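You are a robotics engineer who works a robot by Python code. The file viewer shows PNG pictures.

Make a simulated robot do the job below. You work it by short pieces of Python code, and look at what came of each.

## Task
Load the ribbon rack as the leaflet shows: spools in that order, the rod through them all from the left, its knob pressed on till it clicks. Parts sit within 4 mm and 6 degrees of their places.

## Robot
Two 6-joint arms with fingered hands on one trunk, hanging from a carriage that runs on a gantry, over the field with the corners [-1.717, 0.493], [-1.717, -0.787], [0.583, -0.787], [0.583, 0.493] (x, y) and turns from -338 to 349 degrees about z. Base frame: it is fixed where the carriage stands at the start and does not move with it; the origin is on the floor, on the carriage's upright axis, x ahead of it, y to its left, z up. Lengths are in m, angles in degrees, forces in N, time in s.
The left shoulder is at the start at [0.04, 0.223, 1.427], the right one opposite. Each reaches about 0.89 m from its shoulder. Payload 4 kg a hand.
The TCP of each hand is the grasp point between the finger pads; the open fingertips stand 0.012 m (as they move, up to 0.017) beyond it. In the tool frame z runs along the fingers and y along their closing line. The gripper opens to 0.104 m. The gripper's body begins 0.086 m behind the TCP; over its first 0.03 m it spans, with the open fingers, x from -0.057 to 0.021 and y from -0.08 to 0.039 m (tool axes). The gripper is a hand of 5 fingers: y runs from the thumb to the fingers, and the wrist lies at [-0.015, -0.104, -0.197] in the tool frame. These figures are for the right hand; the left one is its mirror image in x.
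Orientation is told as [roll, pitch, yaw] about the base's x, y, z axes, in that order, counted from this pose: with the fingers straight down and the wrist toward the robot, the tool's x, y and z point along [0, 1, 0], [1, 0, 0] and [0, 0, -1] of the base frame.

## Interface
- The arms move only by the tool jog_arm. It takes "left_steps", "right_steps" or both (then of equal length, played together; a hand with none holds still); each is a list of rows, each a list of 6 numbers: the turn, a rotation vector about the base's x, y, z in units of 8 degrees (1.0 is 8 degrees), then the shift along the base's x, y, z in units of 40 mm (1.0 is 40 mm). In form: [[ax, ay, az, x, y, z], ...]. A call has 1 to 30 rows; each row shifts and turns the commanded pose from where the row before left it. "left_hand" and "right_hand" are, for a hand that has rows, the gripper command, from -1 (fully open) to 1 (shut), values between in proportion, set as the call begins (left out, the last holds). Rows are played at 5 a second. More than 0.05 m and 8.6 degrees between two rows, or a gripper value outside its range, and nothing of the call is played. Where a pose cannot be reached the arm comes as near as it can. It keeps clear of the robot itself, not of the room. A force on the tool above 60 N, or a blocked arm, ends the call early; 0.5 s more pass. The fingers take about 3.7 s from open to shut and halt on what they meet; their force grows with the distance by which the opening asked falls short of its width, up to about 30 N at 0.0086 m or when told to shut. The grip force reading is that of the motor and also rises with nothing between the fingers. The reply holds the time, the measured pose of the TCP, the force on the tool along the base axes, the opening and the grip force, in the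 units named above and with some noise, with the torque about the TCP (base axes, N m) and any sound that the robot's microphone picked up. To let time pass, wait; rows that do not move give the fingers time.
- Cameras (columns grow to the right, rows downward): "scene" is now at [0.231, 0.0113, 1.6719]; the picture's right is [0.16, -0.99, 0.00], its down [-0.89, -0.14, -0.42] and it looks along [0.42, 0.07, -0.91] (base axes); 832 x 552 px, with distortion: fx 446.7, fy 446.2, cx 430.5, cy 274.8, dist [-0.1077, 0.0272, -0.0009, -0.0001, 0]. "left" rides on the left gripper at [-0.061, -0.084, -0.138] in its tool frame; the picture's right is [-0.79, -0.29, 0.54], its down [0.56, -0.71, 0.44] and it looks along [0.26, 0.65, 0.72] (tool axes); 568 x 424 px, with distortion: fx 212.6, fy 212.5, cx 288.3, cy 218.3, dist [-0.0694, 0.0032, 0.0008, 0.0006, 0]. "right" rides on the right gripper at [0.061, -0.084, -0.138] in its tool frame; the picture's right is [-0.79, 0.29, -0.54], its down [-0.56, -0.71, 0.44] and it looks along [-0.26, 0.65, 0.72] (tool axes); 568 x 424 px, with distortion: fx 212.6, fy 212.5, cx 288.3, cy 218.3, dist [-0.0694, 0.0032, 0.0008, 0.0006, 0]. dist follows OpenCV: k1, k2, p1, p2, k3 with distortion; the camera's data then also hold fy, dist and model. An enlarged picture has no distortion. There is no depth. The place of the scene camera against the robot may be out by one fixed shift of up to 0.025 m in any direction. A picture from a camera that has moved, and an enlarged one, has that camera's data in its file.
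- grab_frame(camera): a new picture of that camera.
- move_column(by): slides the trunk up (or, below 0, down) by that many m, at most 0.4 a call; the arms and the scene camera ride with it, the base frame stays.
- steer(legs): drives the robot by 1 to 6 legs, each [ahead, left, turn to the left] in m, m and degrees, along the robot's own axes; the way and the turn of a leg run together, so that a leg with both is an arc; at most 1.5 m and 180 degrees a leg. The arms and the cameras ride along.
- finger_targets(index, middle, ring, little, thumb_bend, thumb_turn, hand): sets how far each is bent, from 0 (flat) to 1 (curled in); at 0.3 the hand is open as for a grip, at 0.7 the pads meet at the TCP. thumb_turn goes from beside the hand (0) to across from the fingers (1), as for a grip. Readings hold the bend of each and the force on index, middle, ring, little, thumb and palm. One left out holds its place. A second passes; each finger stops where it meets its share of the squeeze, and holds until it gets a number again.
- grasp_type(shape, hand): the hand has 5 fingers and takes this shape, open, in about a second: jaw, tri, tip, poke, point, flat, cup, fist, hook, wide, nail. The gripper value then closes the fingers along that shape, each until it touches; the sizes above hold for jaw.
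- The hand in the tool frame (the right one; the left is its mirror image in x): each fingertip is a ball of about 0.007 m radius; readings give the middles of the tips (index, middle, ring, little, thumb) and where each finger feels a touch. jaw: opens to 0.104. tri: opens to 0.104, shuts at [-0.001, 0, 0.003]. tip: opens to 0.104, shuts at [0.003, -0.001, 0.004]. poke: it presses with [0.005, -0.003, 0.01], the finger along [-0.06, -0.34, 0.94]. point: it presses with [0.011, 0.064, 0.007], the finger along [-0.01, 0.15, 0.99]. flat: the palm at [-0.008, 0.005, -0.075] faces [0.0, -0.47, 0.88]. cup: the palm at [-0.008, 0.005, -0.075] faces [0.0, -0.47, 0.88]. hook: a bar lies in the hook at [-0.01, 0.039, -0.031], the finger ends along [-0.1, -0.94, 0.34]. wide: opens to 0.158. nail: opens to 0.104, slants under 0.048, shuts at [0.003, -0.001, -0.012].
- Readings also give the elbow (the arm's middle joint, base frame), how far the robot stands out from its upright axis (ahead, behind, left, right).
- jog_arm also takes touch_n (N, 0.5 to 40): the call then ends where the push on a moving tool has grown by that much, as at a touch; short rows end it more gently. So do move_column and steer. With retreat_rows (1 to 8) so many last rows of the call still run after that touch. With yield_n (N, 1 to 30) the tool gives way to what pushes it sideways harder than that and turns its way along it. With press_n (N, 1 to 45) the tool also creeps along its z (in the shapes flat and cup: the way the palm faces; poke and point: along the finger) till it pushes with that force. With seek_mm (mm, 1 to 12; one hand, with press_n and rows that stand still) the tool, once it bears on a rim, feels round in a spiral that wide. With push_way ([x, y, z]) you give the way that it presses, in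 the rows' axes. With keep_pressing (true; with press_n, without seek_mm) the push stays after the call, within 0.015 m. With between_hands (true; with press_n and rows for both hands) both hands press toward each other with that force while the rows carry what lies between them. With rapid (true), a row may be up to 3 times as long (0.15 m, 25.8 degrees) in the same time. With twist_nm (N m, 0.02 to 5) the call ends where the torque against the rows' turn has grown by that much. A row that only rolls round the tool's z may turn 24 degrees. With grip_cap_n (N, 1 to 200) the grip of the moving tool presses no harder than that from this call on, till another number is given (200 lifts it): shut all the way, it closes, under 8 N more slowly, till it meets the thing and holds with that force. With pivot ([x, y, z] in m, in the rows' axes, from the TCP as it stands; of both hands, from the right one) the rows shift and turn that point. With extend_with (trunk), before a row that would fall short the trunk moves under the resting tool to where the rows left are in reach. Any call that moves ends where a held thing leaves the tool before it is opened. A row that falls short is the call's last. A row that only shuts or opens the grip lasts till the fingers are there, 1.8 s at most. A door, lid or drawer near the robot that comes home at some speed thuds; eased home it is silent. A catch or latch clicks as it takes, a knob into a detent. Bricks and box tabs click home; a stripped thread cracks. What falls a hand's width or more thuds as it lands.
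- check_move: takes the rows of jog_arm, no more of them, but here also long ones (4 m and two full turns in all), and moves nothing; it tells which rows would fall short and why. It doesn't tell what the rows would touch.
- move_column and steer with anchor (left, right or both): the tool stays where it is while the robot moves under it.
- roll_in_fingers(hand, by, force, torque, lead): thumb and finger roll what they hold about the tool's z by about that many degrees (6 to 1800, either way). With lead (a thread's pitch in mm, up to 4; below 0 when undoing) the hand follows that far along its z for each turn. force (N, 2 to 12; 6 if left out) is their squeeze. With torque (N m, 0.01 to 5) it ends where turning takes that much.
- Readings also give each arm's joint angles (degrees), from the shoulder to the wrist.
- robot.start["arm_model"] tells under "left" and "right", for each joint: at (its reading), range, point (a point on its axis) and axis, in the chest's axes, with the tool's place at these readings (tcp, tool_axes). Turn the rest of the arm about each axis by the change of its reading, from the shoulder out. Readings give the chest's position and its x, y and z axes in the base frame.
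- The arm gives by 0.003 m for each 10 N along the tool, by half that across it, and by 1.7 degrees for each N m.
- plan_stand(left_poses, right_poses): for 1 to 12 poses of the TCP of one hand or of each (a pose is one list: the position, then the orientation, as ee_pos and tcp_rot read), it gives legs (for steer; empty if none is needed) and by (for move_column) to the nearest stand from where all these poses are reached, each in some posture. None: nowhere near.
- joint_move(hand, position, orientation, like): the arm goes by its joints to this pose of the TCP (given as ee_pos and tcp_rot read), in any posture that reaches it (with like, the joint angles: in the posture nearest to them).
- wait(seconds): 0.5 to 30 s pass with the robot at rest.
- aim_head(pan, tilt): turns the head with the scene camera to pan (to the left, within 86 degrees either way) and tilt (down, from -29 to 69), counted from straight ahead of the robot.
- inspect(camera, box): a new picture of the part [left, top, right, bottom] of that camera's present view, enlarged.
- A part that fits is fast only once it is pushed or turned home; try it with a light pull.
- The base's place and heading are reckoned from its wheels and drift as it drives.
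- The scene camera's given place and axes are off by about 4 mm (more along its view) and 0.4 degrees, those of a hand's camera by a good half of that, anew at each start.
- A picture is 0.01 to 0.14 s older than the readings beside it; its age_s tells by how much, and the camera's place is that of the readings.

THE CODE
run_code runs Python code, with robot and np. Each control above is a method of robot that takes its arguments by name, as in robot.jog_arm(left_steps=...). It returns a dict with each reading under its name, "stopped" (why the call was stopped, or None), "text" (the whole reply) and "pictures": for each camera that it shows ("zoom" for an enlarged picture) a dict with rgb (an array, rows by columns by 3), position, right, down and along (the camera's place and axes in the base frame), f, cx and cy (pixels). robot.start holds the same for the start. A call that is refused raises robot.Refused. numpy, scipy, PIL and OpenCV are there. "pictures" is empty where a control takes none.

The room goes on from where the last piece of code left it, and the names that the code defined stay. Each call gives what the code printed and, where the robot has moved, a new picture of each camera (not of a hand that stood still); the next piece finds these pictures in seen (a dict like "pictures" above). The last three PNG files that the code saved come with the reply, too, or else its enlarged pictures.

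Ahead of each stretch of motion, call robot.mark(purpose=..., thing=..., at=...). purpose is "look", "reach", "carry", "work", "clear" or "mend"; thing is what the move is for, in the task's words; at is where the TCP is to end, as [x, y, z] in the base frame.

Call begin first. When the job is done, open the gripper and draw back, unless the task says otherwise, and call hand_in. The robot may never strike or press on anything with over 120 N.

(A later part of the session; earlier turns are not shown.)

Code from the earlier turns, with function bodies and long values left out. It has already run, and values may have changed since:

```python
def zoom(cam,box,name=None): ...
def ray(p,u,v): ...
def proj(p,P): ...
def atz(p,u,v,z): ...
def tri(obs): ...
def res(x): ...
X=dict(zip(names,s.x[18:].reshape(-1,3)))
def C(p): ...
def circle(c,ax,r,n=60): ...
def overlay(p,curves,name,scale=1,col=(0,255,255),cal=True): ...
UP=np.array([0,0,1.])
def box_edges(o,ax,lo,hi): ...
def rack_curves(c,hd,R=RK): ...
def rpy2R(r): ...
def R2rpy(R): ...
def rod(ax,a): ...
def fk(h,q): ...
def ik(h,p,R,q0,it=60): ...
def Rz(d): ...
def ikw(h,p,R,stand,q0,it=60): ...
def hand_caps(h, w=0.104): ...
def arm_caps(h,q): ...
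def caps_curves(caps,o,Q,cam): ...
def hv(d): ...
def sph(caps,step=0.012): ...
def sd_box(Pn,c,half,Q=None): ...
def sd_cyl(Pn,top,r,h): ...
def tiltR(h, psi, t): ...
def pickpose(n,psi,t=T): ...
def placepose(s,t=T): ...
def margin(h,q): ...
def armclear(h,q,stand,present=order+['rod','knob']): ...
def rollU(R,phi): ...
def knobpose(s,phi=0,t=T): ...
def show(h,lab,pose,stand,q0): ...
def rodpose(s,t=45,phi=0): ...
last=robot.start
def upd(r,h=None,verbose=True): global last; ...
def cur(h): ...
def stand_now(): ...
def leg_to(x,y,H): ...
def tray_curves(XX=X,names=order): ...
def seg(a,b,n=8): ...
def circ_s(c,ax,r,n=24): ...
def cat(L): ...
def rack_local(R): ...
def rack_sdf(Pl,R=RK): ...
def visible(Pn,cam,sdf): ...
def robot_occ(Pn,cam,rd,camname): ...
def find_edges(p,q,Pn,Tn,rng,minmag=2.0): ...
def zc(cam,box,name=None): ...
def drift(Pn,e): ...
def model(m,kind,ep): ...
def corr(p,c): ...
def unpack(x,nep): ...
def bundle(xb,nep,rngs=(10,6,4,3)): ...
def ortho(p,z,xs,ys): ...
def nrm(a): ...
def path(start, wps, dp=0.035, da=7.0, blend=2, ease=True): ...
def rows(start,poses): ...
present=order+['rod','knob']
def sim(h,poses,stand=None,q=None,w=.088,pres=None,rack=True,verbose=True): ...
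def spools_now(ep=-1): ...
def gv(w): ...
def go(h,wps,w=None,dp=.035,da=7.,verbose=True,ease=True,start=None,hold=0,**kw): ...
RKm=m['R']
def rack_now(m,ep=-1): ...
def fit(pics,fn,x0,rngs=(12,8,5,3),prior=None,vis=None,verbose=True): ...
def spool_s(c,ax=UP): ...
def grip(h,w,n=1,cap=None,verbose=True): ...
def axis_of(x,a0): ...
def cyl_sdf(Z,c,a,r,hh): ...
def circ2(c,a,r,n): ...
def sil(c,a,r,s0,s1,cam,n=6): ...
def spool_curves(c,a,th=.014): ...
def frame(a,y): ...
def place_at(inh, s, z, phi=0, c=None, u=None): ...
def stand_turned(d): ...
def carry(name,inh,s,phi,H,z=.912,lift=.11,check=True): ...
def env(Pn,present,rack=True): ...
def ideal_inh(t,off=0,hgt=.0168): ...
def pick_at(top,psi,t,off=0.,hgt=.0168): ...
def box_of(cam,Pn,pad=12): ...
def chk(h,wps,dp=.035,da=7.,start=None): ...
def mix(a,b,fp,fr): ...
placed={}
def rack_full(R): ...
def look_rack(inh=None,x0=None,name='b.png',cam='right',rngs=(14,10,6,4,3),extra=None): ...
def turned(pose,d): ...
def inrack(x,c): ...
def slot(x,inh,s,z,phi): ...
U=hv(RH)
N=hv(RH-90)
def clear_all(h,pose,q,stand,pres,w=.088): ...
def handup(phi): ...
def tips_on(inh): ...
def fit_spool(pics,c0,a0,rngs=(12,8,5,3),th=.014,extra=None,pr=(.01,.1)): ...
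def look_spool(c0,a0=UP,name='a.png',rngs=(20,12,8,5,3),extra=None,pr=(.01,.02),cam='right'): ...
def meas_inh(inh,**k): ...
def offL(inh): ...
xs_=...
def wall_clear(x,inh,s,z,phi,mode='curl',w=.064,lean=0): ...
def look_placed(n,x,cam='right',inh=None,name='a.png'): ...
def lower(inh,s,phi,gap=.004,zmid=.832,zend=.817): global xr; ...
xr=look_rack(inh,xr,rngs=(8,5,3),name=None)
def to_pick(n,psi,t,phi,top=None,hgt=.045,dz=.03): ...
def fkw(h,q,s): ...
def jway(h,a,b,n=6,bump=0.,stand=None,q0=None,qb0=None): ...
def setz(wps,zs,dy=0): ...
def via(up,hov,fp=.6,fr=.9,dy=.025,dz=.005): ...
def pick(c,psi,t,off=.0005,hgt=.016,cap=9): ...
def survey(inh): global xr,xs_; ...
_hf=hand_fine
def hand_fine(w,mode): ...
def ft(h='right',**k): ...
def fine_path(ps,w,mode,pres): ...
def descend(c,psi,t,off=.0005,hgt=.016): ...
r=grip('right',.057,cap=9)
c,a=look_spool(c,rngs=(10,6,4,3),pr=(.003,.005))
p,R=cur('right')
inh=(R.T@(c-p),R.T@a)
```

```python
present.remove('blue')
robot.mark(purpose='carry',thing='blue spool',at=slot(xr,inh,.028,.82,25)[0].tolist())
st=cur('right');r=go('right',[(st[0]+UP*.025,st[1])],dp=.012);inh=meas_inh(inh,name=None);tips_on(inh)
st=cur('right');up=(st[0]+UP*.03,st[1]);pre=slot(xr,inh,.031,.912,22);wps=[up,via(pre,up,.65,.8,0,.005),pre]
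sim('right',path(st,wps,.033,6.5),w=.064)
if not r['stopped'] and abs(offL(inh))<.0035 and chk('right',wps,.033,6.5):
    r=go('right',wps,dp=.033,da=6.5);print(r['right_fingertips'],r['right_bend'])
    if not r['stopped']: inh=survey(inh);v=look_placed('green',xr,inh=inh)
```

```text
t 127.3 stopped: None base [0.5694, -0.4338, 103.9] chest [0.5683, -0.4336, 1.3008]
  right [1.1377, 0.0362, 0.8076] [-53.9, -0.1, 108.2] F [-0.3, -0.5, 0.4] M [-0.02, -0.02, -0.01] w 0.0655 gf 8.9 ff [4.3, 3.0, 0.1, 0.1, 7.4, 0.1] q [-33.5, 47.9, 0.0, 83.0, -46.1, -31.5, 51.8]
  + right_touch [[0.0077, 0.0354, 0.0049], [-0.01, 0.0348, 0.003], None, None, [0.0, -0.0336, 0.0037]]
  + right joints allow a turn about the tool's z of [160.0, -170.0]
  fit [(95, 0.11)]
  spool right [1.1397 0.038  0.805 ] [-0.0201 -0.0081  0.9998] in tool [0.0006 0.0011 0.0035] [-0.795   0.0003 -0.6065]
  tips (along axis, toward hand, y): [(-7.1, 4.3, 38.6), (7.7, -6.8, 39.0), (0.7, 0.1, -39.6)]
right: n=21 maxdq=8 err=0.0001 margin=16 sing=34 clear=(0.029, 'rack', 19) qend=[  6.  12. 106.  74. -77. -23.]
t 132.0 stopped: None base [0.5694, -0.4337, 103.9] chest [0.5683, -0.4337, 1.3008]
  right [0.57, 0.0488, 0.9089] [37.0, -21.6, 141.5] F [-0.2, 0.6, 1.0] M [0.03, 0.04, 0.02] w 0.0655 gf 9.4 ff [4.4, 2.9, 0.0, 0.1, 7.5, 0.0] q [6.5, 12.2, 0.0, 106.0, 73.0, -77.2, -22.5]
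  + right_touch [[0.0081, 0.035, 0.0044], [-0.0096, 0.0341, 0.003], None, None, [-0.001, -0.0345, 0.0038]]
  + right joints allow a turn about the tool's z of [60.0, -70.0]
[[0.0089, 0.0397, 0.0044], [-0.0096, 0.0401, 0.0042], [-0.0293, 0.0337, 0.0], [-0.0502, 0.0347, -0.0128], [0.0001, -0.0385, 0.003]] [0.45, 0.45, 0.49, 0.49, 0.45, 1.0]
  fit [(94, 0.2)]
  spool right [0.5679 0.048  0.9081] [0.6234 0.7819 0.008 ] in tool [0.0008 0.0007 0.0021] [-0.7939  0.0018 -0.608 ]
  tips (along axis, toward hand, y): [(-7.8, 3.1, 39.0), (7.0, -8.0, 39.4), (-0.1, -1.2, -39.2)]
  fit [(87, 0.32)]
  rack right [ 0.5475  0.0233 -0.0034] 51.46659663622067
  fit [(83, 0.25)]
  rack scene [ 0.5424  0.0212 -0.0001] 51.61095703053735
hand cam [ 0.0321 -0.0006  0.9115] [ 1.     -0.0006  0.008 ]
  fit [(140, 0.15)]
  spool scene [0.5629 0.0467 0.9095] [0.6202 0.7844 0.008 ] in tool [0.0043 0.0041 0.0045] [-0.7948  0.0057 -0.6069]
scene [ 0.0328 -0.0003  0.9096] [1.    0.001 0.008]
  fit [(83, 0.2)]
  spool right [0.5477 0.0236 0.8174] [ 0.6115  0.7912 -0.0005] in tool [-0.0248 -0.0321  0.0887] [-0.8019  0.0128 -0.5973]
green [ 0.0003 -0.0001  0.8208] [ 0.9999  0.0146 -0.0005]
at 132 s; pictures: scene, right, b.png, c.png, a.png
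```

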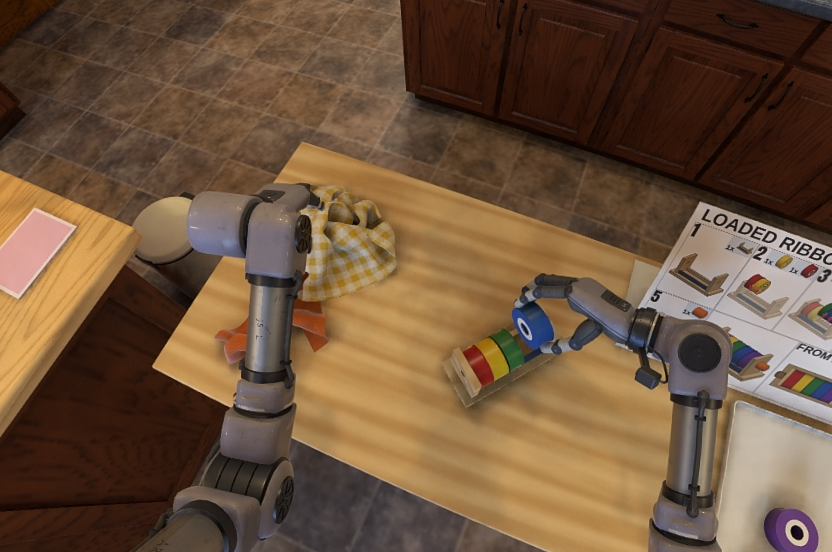

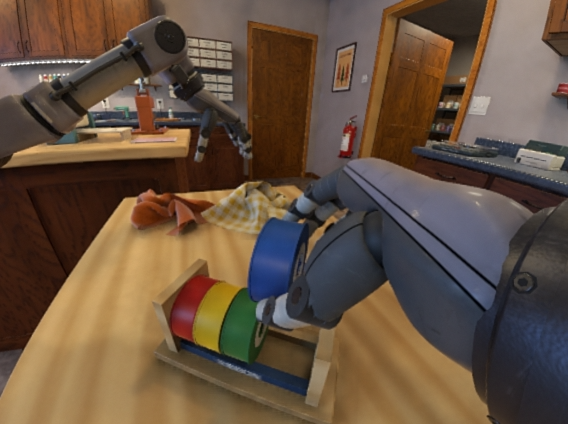

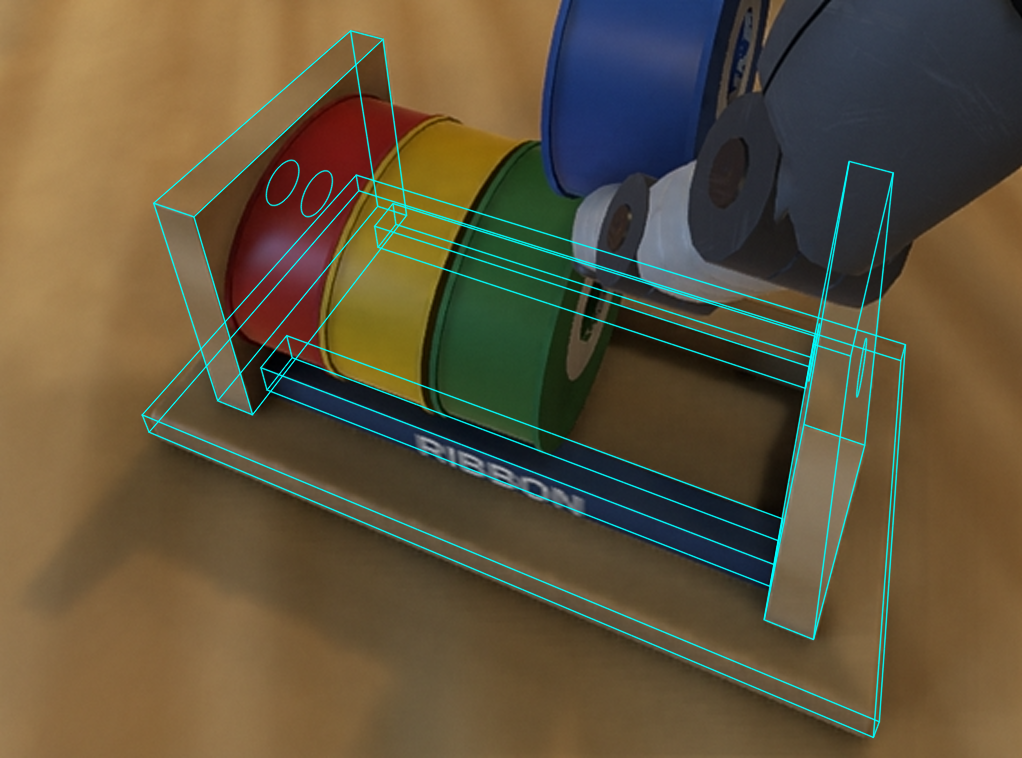

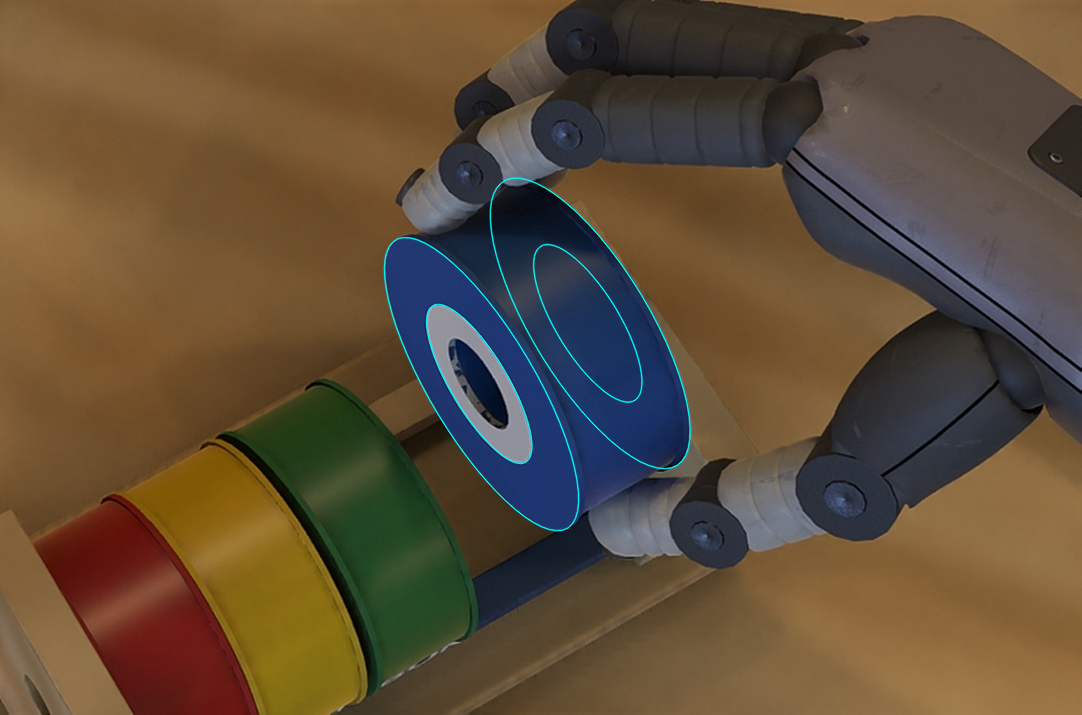

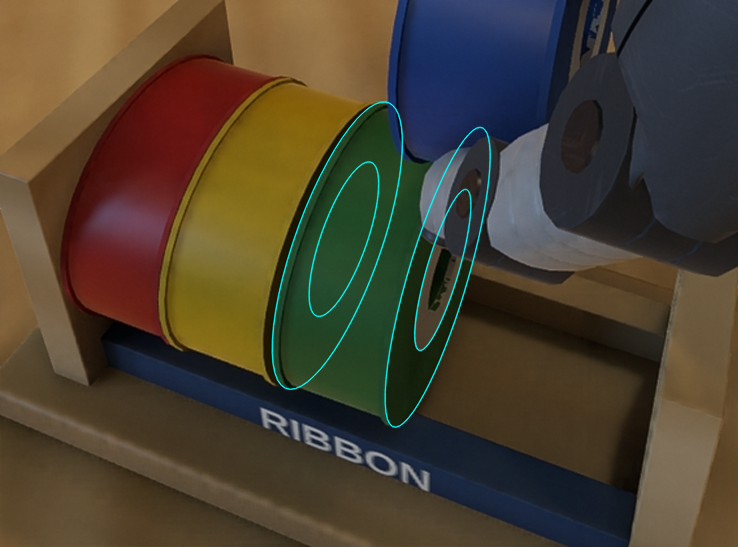

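```python
placed['green']=.0003
for i in range(4):
    r=ft(ring=.15,little=0)
    if r['right_fingertips'][3][1]>.061: break
inh=meas_inh(inh);tips_on(inh)
for phi in (15,20,24,28): print(phi,wall_clear(xr,inh,.0262,.8205,phi,'flat'),wall_clear(xr,inh,.032,.83,phi,'flat'),wall_clear(xr,inh,.032,.85,phi,'flat'))
```

```text
133.1 None 0.0647 [0.45, 0.45, 0.35, 0.39, 0.46, 1.0] [4.8, 2.6, 0.1, 0.0, 7.6, 0.0] [[0.0089, 0.0397, 0.0044], [-0.0096, 0.0401, 0.0042], [-0.0303, 0.053, -0.0008], [-0.053, 0.0481, -0.016], [0.0001, -0.0385, 0.003]]
134.2 None 0.0647 [0.45, 0.45, 0.22, 0.27, 0.47, 1.0] [4.5, 2.4, 0.0, 0.0, 7.4, 0.1] [[0.0089, 0.0397, 0.0044], [-0.0096, 0.0401, 0.0042], [-0.0322, 0.0695, -0.0046], [-0.0551, 0.0573, -0.02], [0.0001, -0.0385, 0.003]]
135.1 None 0.0647 [0.45, 0.45, 0.18, 0.21, 0.5, 1.0] [4.6, 2.7, 0.0, 0.0, 7.4, 0.0] [[0.0089, 0.0397, 0.0044], [-0.0096, 0.0401, 0.0042], [-0.0328, 0.0763, -0.0074], [-0.056, 0.0615, -0.0224], [0.0001, -0.0385, 0.003]]
  fit [(93, 0.19)]
  spool right [0.569  0.0483 0.9071] [0.6171 0.7869 0.0001] in tool [0.     0.     0.0023] [-0.8001  0.0065 -0.5998]
  tips (along axis, toward hand, y): [(-8.1, 3.7, 39.7), (6.8, -7.3, 40.1), (-0.7, -0.5, -38.5)]
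15 (-8.7, array([-0.0302,  0.0438, -0.0518])) (-0.9, array([-0.0304,  0.0467, -0.0478])) (13.2, array([-0.0532,  0.0488, -0.0398]))
20 (-8.0, array([-0.0304,  0.0467, -0.0478])) (0.1, array([-0.0307,  0.0497, -0.0437])) (13.9, array([-0.0537,  0.0514, -0.0363]))
24 (-6.5, array([-0.0307,  0.0497, -0.0437])) (1.6, array([-0.0309,  0.0527, -0.0397])) (14.8, array([-0.0537,  0.0514, -0.0363]))
28 (-5.5, array([-0.0307,  0.0497, -0.0437])) (3.0, array([-0.0309,  0.0527, -0.0397])) (16.1, array([-0.0543,  0.0539, -0.0328]))
at 135 s; pictures: scene, a.png
```

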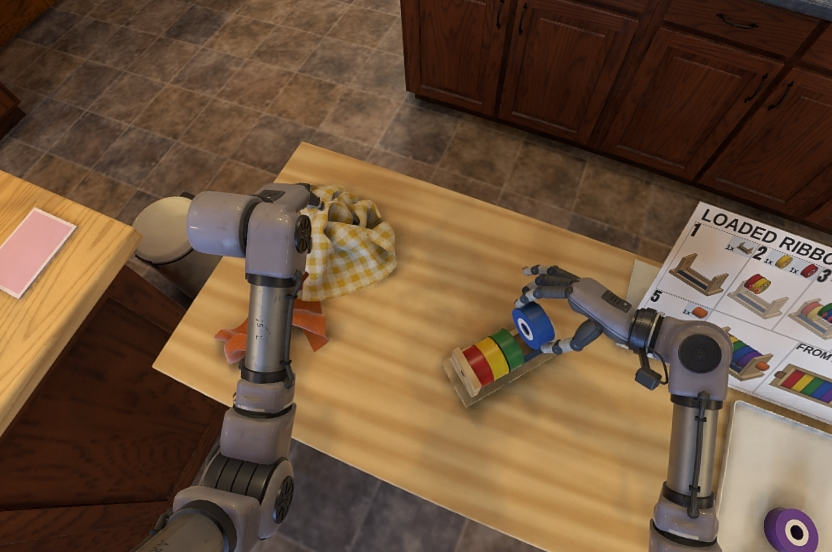

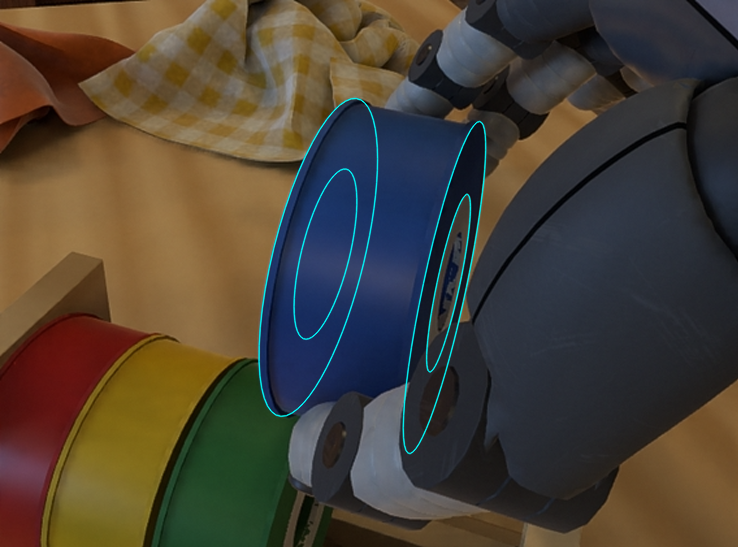

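```python
def two_link(a,b,l1,l2):
    d=b-a;D=np.linalg.norm(d);d=d/D;x=min((D*D+l1*l1-l2*l2)/(2*D),l1);h=np.sqrt(max(l1*l1-x*x,0));return a+d*x+np.array([0,d[2],-d[1]])*h
def hand_fine(w,mode):
    caps=_hf(w,mode)
    if mode=='flat':
        t=np.array(last['right_fingertips']);a,b=caps[-2][0],caps[-1][0];caps=caps[:-2]
        for s,e,l1,l2,r in ((a,t[2],.040,.0425,.0085),(b,t[3],.035,.036,.0075)):
            k=two_link(s,e,l1,l2);caps+=[(s,k,r),(k,e,r-.0005)]
    return caps
for phi in (15,20,24,28,32): print(phi,wall_clear(xr,inh,.0262,.8205,phi,'flat'),wall_clear(xr,inh,.031,.825,phi,'flat'))
z=zc('scene',[505,250,635,365]);p,R=cur('right');hc=hand_fine(.064,'flat');overlay(z,caps_curves(hc[-4:]+hc[6:10],p+xs_[:3]-xr[:3],R,z['position']),'b.png',1.4);
```

```text
15 (-3.4, array([-0.0301,  0.0482, -0.0561])) (2.3, array([-0.0301,  0.0482, -0.0561]))
20 (-1.5, array([-0.0304,  0.0521, -0.0529])) (3.4, array([-0.0304,  0.0521, -0.0529]))
24 (-0.1, array([-0.0304,  0.0521, -0.0529])) (5.0, array([-0.0306,  0.0559, -0.0497]))
28 (1.9, array([-0.028,  0.026, -0.07 ])) (6.7, array([-0.0306,  0.0559, -0.0497]))
32 (0.3, array([ 0.    , -0.04  ,  0.0024])) (4.4, array([ 0.    , -0.04  ,  0.0024]))
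at 135 s; pictures: b.png
```

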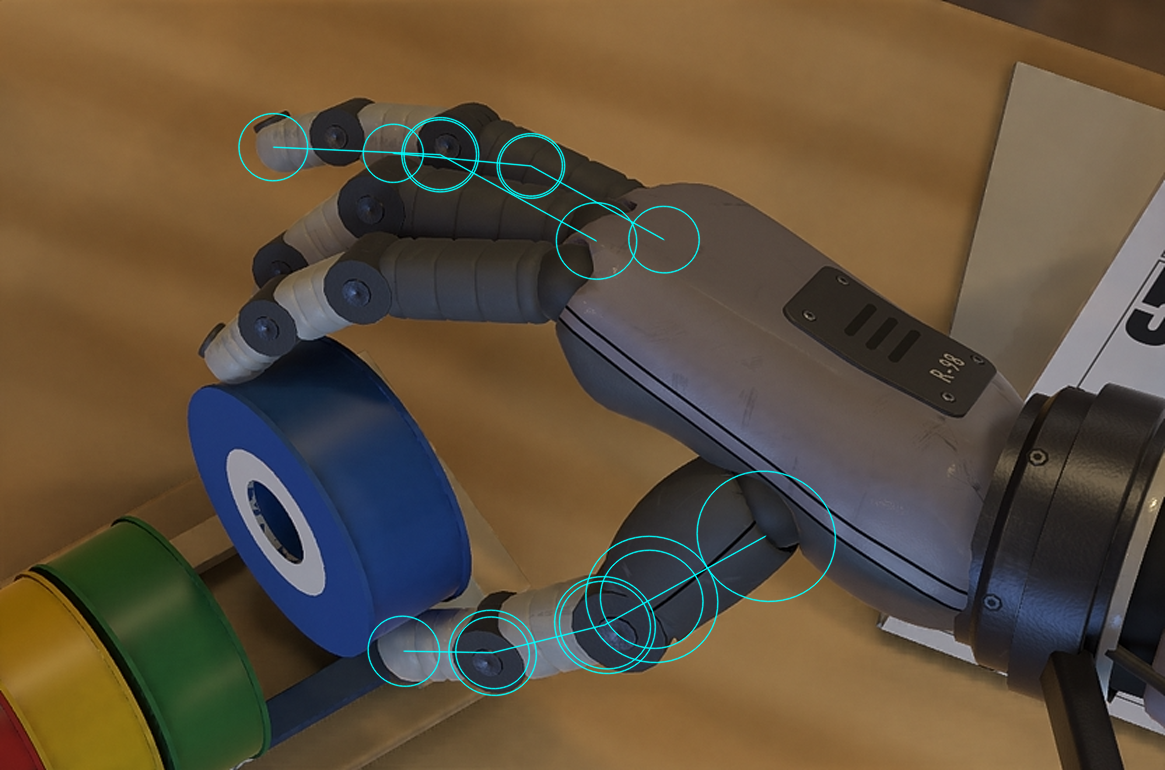

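```python
inh=(np.array([.0004,.0004,.0023]),np.array([-.797,.004,-.604]))
xr=look_rack(inh,xr,name=None,rngs=(8,5,3))
wps=[slot(xr,inh,.0325,.893,27),slot(xr,inh,.0325,.85,27),slot(xr,inh,.0315,.834,27)]
sim('right',path(cur('right'),wps+[slot(xr,inh,.026,.82,27)]),rack=False)
if chk('right',wps+[slot(xr,inh,.026,.819,27)],.015):
    r=go('right',wps,dp=.012);xr=look_rack(inh,xr,name=None,rngs=(8,5,3));p,R=cur('right');print(inrack(xr,p+R@inh[0]))
    r=go('right',[slot(xr,inh,.0295,.8235,27),slot(xr,inh,.0260,.8212,27)],dp=.0025,touch_n=2.5)
    xr=look_rack(inh,xr,rngs=(8,5,3));p,R=cur('right');print(inrack(xr,p+R@inh[0]))
    zc('scene',[440,290,580,415],'a.png')
```

```text
fit [(89, 0.31)]
  rack right [ 0.5475  0.0234 -0.004 ] 51.44633619832842
right: n=4 maxdq=7 err=0.0000 margin=33 sing=70 clear=(0.022, 'table', 3) qend=[  6.  10.  89.  81. -70. -45.]
t 137.1 stopped: None base [0.5694, -0.4338, 103.9] chest [0.5682, -0.4337, 1.3008]
  right [0.57, 0.0467, 0.8332] [37.5, -27.0, 141.2] F [0.4, 0.4, -0.3] M [-0.01, 0.01, 0.02] w 0.0647 gf 7.2 ff [4.5, 2.7, 0.0, 0.0, 7.3, 0.0] q [5.7, 11.6, 0.0, 91.0, 81.1, -71.0, -41.9]
  + right_touch [[0.0079, 0.0352, 0.005], [-0.0095, 0.0349, 0.0036], None, None, [-0.001, -0.0335, 0.003]]
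  + right joints allow a turn about the tool's z of [80.0, -70.0]
  fit [(59, 0.18)]
  rack right [ 0.5468  0.0238 -0.0034] 51.388408277046594
[ 0.0307 -0.0027  0.8354]
t 138.9 stopped: None base [0.5694, -0.4337, 103.9] chest [0.5684, -0.4336, 1.3008]
  right [0.5662, 0.0469, 0.8186] [37.5, -27.1, 141.1] F [-0.9, 0.4, 1.0] M [0.03, 0.05, -0.01] w 0.0647 gf 6.9 ff [4.9, 2.6, 0.1, 0.0, 7.4, 0.1] q [6.1, 10.7, 0.0, 88.1, 81.0, -70.7, -44.4]
  + right_touch [[0.0079, 0.0356, 0.0047], [-0.0103, 0.0345, 0.0039], None, None, [-0.0016, -0.0345, 0.0032]]
  + right joints allow a turn about the tool's z of [80.0, -80.0]
  fit [(63, 0.26)]
  rack right [ 0.5483  0.0231 -0.0039] 51.481474494585584
[0.028  0.0019 0.8213]
at 139 s; pictures: scene, right, b.png, a.png
```

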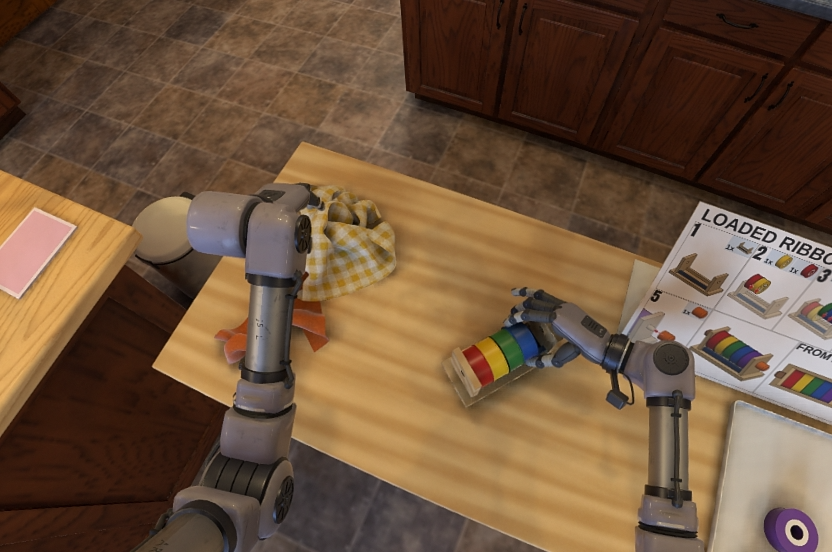

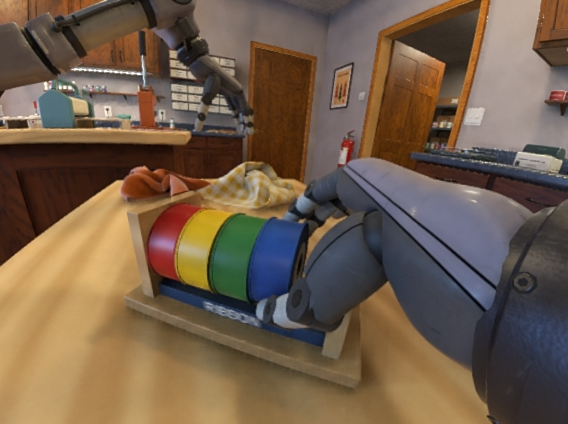

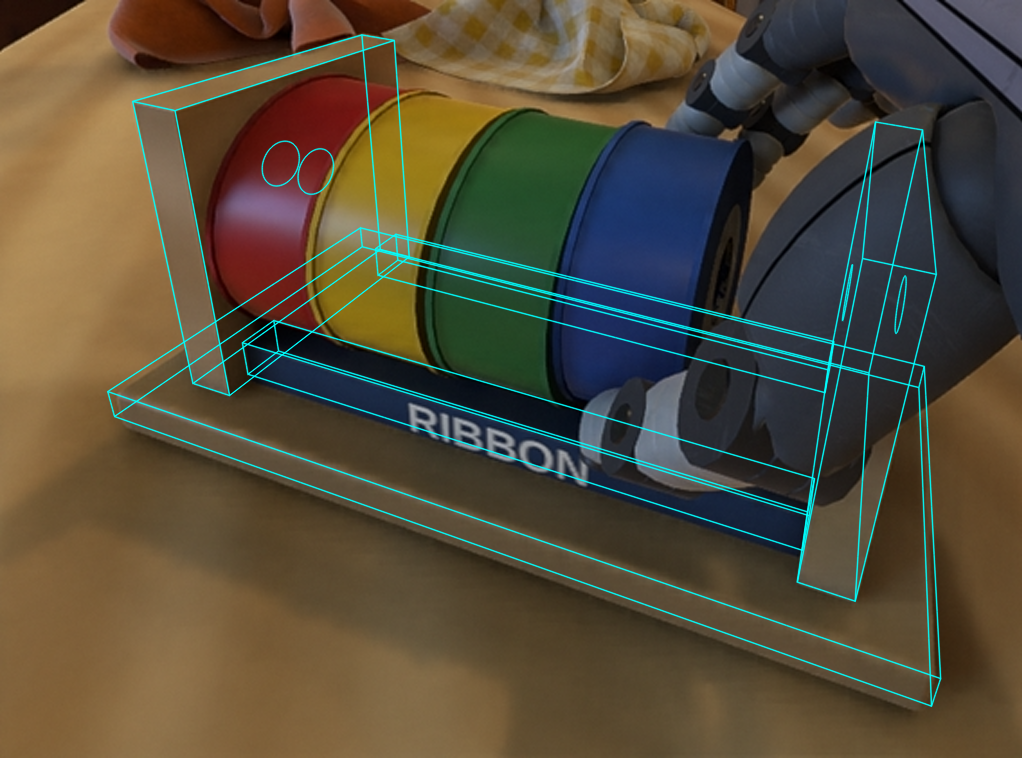

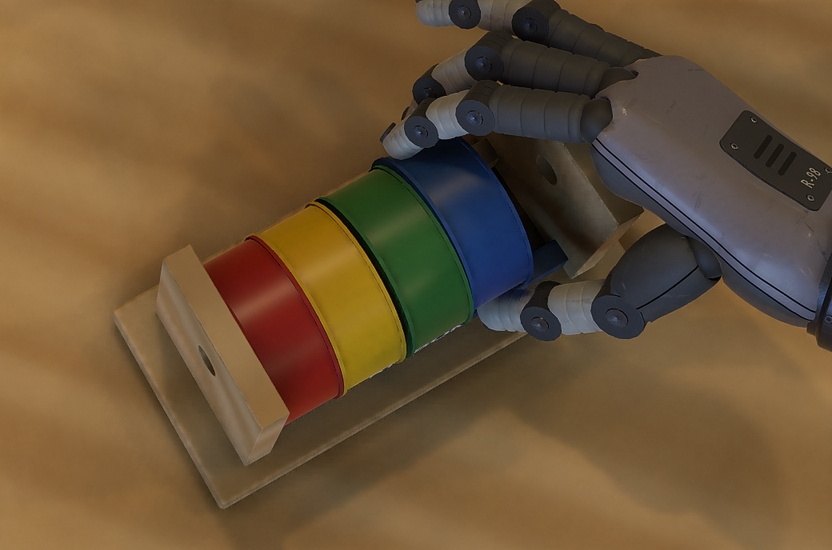

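```python
p,R=cur('right');r=go('right',[(p-U*.0028+N*.0017,R)],dp=.0017,touch_n=2.5)
xr=look_rack(inh,xr,rngs=(8,5,3),name=None);p,R=cur('right');print(inrack(xr,p+R@inh[0]))
zc('scene',[440,290,580,415],'a.png');zc('right',[135,185,330,345],'b.png');
```

```text
t 140.0 stopped: None base [0.5694, -0.4337, 103.9] chest [0.5684, -0.4335, 1.3008]
  right [0.5644, 0.0447, 0.8188] [37.4, -27.3, 141.2] F [0.0, 1.2, -0.7] M [-0.02, 0.0, 0.01] w 0.0647 gf 7.6 ff [4.5, 2.6, 0.0, 0.0, 7.6, 0.0] q [5.3, 10.5, 0.0, 89.0, 80.9, -70.4, -44.6]
  + right_touch [[0.0081, 0.0343, 0.0051], [-0.0103, 0.0351, 0.0042], None, None, [-0.0014, -0.0345, 0.0028]]
  + right joints allow a turn about the tool's z of [70.0, -80.0]
  fit [(62, 0.27)]
  rack right [ 0.5474  0.0233 -0.0048] 51.6610745612037
[0.0256 0.0011 0.8224]
at 140 s; pictures: scene, right, a.png, b.png
```

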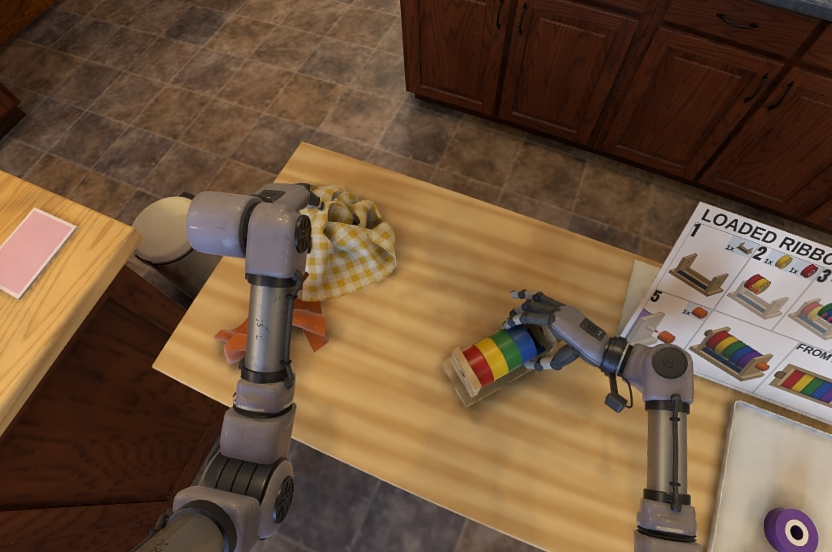

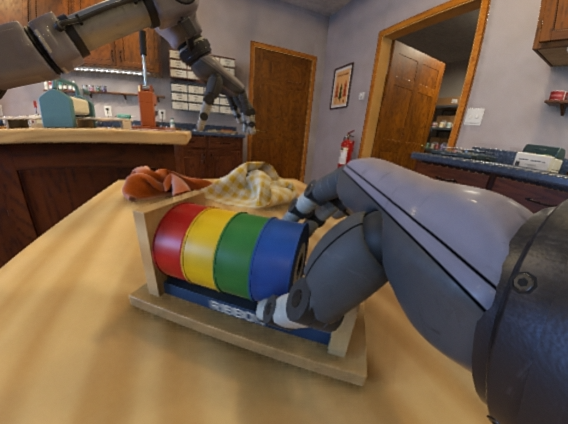

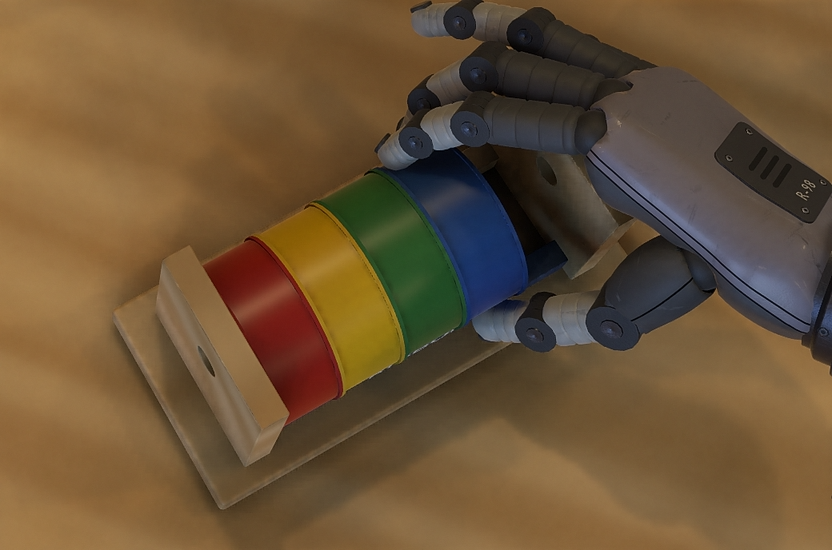

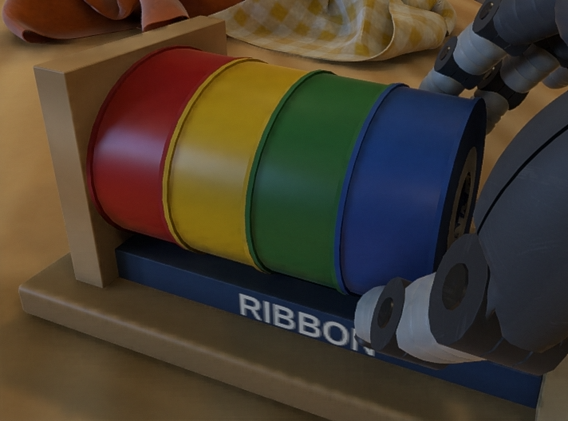

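```python
p,R=cur('right');robot.mark(purpose='clear',thing='blue spool',at=(p+UP*.09).tolist())
r=ft(index=.35,middle=.35,thumb_bend=.38)
placed['green']=-.002;placed['blue']=.026
def parts_clear(inh,s,z,phi,mode='curl'):
    hc=hand_fine(.064,mode);o=[]
    for nm,cs in (('idx',hc[:3]),('mid',hc[3:6]),('thb',hc[6:10]),('rest',hc[10:])):
        A,r_=sph(cs,.003);p,R=slot(xr,inh,s,z,phi);Z=(A@R.T+p-xr[:3])@rod(UP,xr[3]);o.append(f'{nm}{(rack_sdf(Z,RKm)-r_).min()*1000:.1f}')
    return ' '.join(o)
for t,hgt in ((45,.0147),(52,.0153),(58,.016)):
    for phi in (-8,0,8,15): print(t,phi,parts_clear(ideal_inh(t,0,hgt),.055,.8205,phi))
```

```text
141.3 None 0.0838 [0.38, 0.35, 0.15, 0.15, 0.36, 1.0] [0.0, 0.0, 0.1, 0.0, 0.0, 0.0] [[0.0096, 0.0487, 0.0046], [-0.0103, 0.0527, 0.0041], [-0.0328, 0.0793, -0.0083], [-0.0562, 0.0663, -0.0259], [-0.0031, -0.05, 0.0028]]
45 -8 idx2.0 mid1.4 thb-4.6 rest9.3
45 0 idx0.4 mid2.0 thb-0.0 rest9.3
45 8 idx-0.4 mid2.0 thb1.9 rest9.3
45 15 idx-2.3 mid1.3 thb2.9 rest9.3
52 -8 idx3.8 mid0.7 thb-4.6 rest8.7
52 0 idx2.2 mid1.2 thb-0.0 rest8.7
52 8 idx0.8 mid1.3 thb2.4 rest8.7
52 15 idx0.1 mid0.6 thb3.5 rest8.7
58 -8 idx5.0 mid0.0 thb-4.4 rest7.9
58 0 idx3.3 mid0.6 thb0.0 rest7.9
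58 8 idx2.5 mid0.5 thb2.9 rest7.9
58 15 idx2.4 mid-0.1 thb4.2 rest7.9
at 141 s; pictures: scene, right
```

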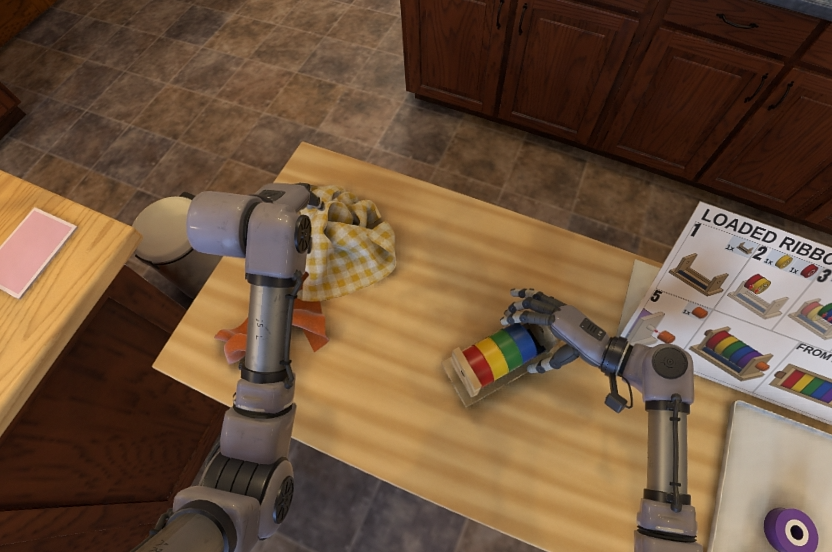

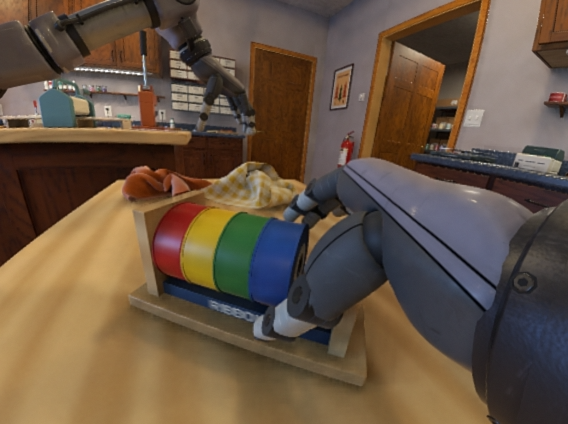

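```python
G=pick_at(X['purple'],63,55);hov=(G[0]+UP*.045,G[1]);st=cur('right');up=(st[0]+handup(24)*.10,st[1]);w2=[up,via(up,hov,.65,.7,0,.01),hov];ps=path(st,w2,.036,7.5);sim('right',ps[2:])
fine_path(ps+[G],.088,'flat',['rod','knob'])
if chk('right',w2,.036,7.5) and chk('right',w2+[G],.048,8.4):
    robot.mark(purpose='reach',thing='purple spool',at=G[0].tolist())
    r=go('right',w2,dp=.036,da=7.5)
    upd(robot.grasp_type(shape='tri',hand='right'),verbose=False)
    c,a=look_spool(X['purple']-UP*.014)
    zc('scene',[435,295,575,415],'b.png')
```

```text
right: n=20 maxdq=19 err=0.0000 margin=8 sing=62 clear=(0.023, 'purple', 19) qend=[-25.  27. 101. -38. -86.  38.]
rack [ 9. 26. 44. 55. 55. 50. 54. 69.] env [ 39.  71.  90. 105. 113. 115. 105. 101. 101. 101. 103. 106. 100.  95.  89.  84.  66.  54.  60.  46.  35.  32.   2.]
t 146.2 stopped: None base [0.5694, -0.4338, 103.9] chest [0.5683, -0.4337, 1.3008]
  right [1.0741, -0.08, 0.8294] [-55.2, 0.0, 63.0] F [-0.1, -0.5, -0.2] M [-0.01, -0.03, 0.01] w 0.0963 gf 0.1 ff [0.0, 0.0, 0.1, 0.1, 0.0, 0.0] q [-25.2, 26.7, 0.0, 100.8, -38.0, -85.8, 38.1]
  + right joints allow a turn about the tool's z of [80.0, -120.0]
  fit [(146, 0.22)]
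  spool right [ 1.0792 -0.0806  0.7789] [0.0014 0.0013 1.    ] in tool [0.0389 0.0023 0.0329] [-0.8225  0.0018 -0.5687]
at 148 s; pictures: scene, right, a.png, b.png
```

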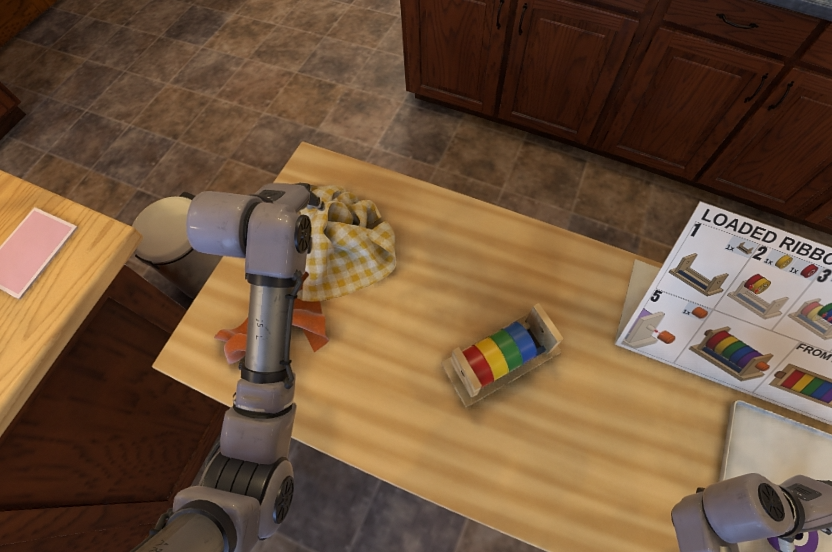

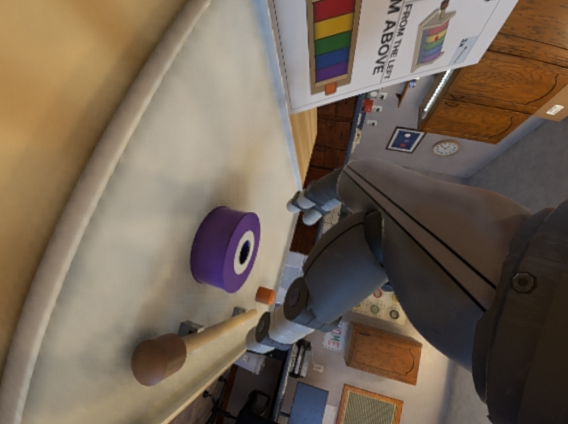

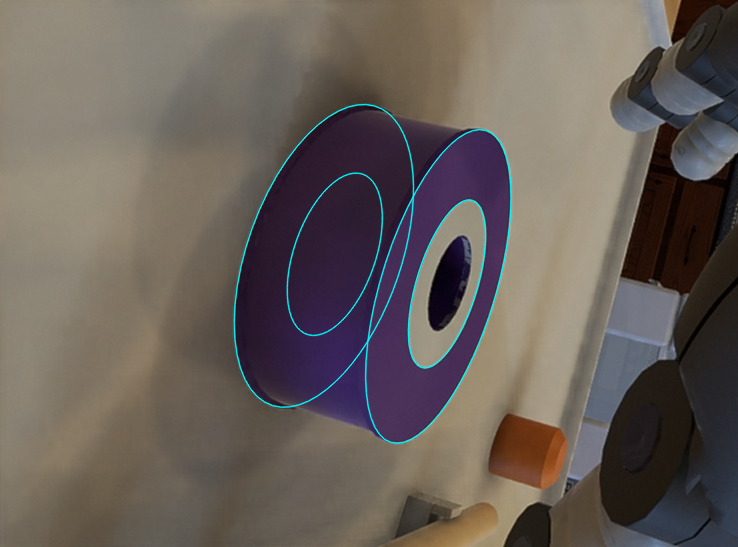

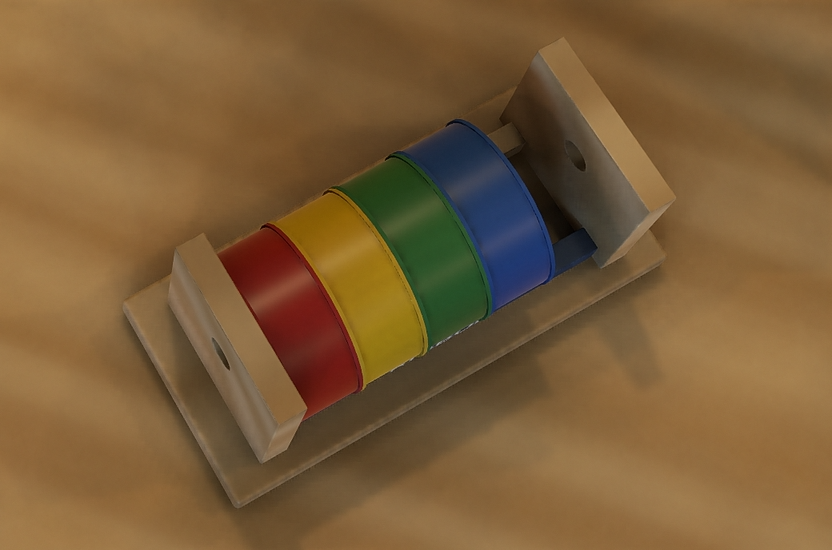

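```python
rodview=zc('right',[120,275,290,400],'c.png')
def descend(c,psi,t,off=.0005,hgt=.016,w=None):
    G=pick_at(c+UP*.014,psi,t,off,hgt);inh=(G[1].T@(c-G[0]),G[1].T@UP)
    r=go('right',[G],w=w,dp=.015,touch_n=2.5)
    c,a=look_spool(c,rngs=(10,6,4,3),pr=(.002,.005));p,R=cur('right');inh=(R.T@(c-p),R.T@a);tips_on(inh);return inh,(not r['stopped'] and abs(offL(inh))<.003)
inh,ok=descend(c,63,55,.0005,.0155,.088)
mid_a=(np.array(last['right_fingertips'][1])-inh[0])@inh[1]
if ok and mid_a<.0102:
    grip('right',0,cap=9);inh=meas_inh(inh);tips_on(inh)
```

```text
t 152.3 stopped: None base [0.5694, -0.4337, 103.9] chest [0.5683, -0.4335, 1.3008]
  right [1.0771, -0.0772, 0.7827] [-54.9, -0.3, 63.0] F [0.1, 0.0, 0.7] M [0.0, 0.04, 0.04] w 0.0875 gf 0.2 ff [0.0, 0.1, 0.0, 0.0, 0.1, 0.0] q [-22.3, 23.1, 0.0, 90.3, -42.0, -78.6, 42.2]
  + right joints allow a turn about the tool's z of [100.0, -130.0]
  fit [(105, 0.23)]
  spool right [ 1.0801 -0.0803  0.7787] [0.0008 0.     1.    ] in tool [ 0.0009 -0.0014  0.0056] [-0.8185  0.0056 -0.5744]
  tips (along axis, toward hand, y): [(-5.9, 6.7, 52.8), (10.2, -4.3, 51.8), (2.1, 1.3, -50.7)]
at 152 s; pictures: scene, right, c.png, a.png
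```

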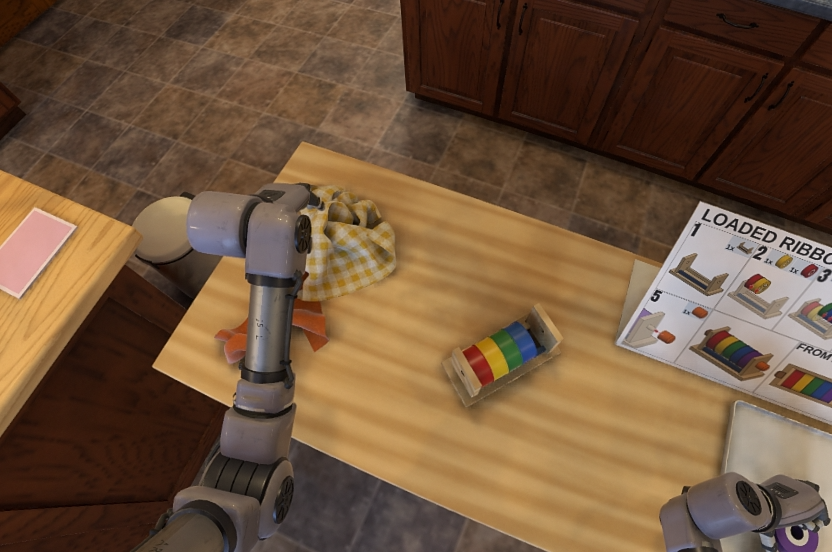

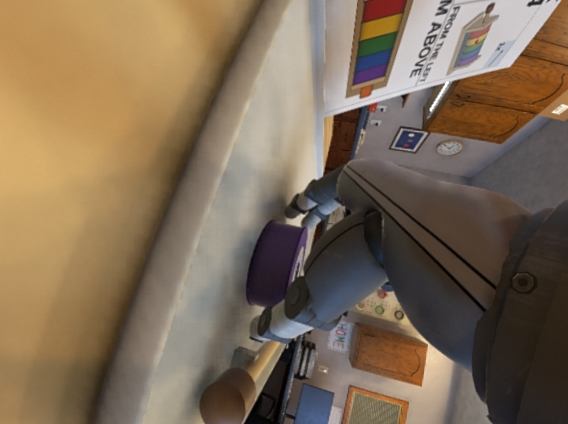

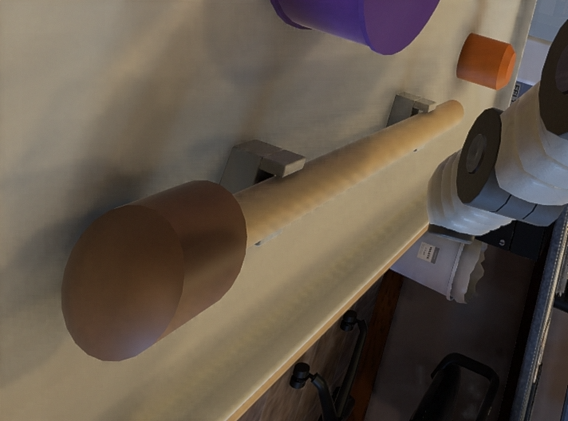

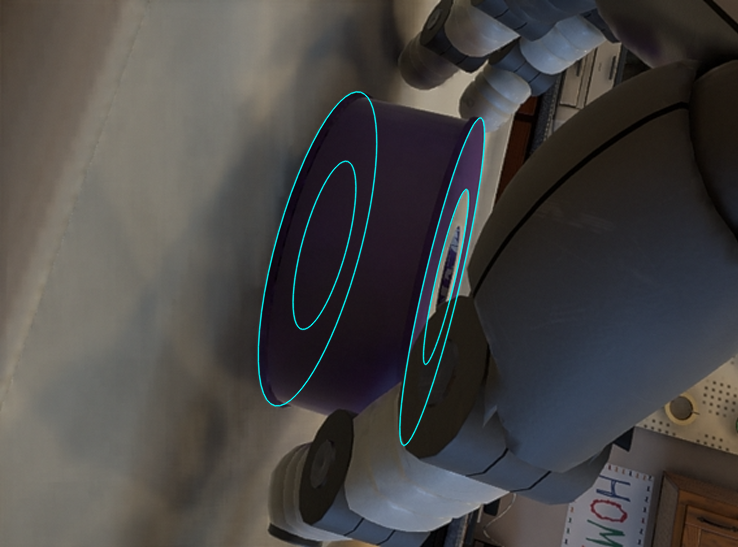

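```python
p,R=cur('right');r=go('right',[(p-UP*.0012-hv(153)*.0008,R)],w=0,hold=4,grip_cap_n=9)
c,a=look_spool(c,rngs=(10,6,4,3),pr=(.002,.005));p,R=cur('right');inh=(R.T@(c-p),R.T@a);tips_on(inh)
if min(r['right_finger forces'][:2])>2.4:
    present.remove('purple')
    robot.mark(purpose='carry',thing='purple spool',at=slot(xr,inh,.056,.82,10)[0].tolist())
    st=cur('right');r=go('right',[(st[0]+UP*.025,st[1])],dp=.012);inh=meas_inh(inh,name=None);tips_on(inh)
    st=cur('right');up=(st[0]+UP*.03,st[1]);pre=slot(xr,inh,.056,.905,10);wps=[up,via(pre,up,.65,.7,0,.02),pre]
    sim('right',path(st,wps,.033,6.5),w=.064)
    if not r['stopped'] and abs(offL(inh))<.0035 and chk('right',wps,.033,6.5):
        r=go('right',wps,dp=.033,da=6.5);print(r['right_fingertips'],r['right_bend'])
        if not r['stopped']: inh=survey(inh);v=look_placed('blue',xr,inh=inh)
```

```text
t 153.7 stopped: None base [0.5694, -0.4337, 103.9] chest [0.5684, -0.4336, 1.3008]
  right [1.0788, -0.0765, 0.7808] [-54.9, -0.4, 63.0] F [-0.6, 0.4, -0.4] M [0.0, -0.06, -0.01] w 0.0671 gf 4.0 ff [1.3, 0.2, 0.0, 0.1, 0.8, 0.0] q [-22.4, 23.3, 0.0, 90.1, -41.9, -78.4, 42.5]
  + left_mean force [-0.18, -0.17, -0.11]
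  + right_mean force [0.01, 0.01, 0.33]
  + right_touch [[0.011, 0.0393, 0.0072], None, None, None, [-0.0005, -0.0338, 0.0025]]
  + right joints allow a turn about the tool's z of [100.0, -130.0]
  fit [(91, 0.21)]
  spool right [ 1.0801 -0.0777  0.7794] [0.0004 0.0015 1.    ] in tool [ 0.0002 -0.0005  0.0022] [-0.8179  0.0085 -0.5752]
  tips (along axis, toward hand, y): [(-7.6, 3.2, 40.8), (7.7, -7.6, 41.4), (-0.5, -0.9, -41.2)]
at 154 s; pictures: scene, right, a.png
```

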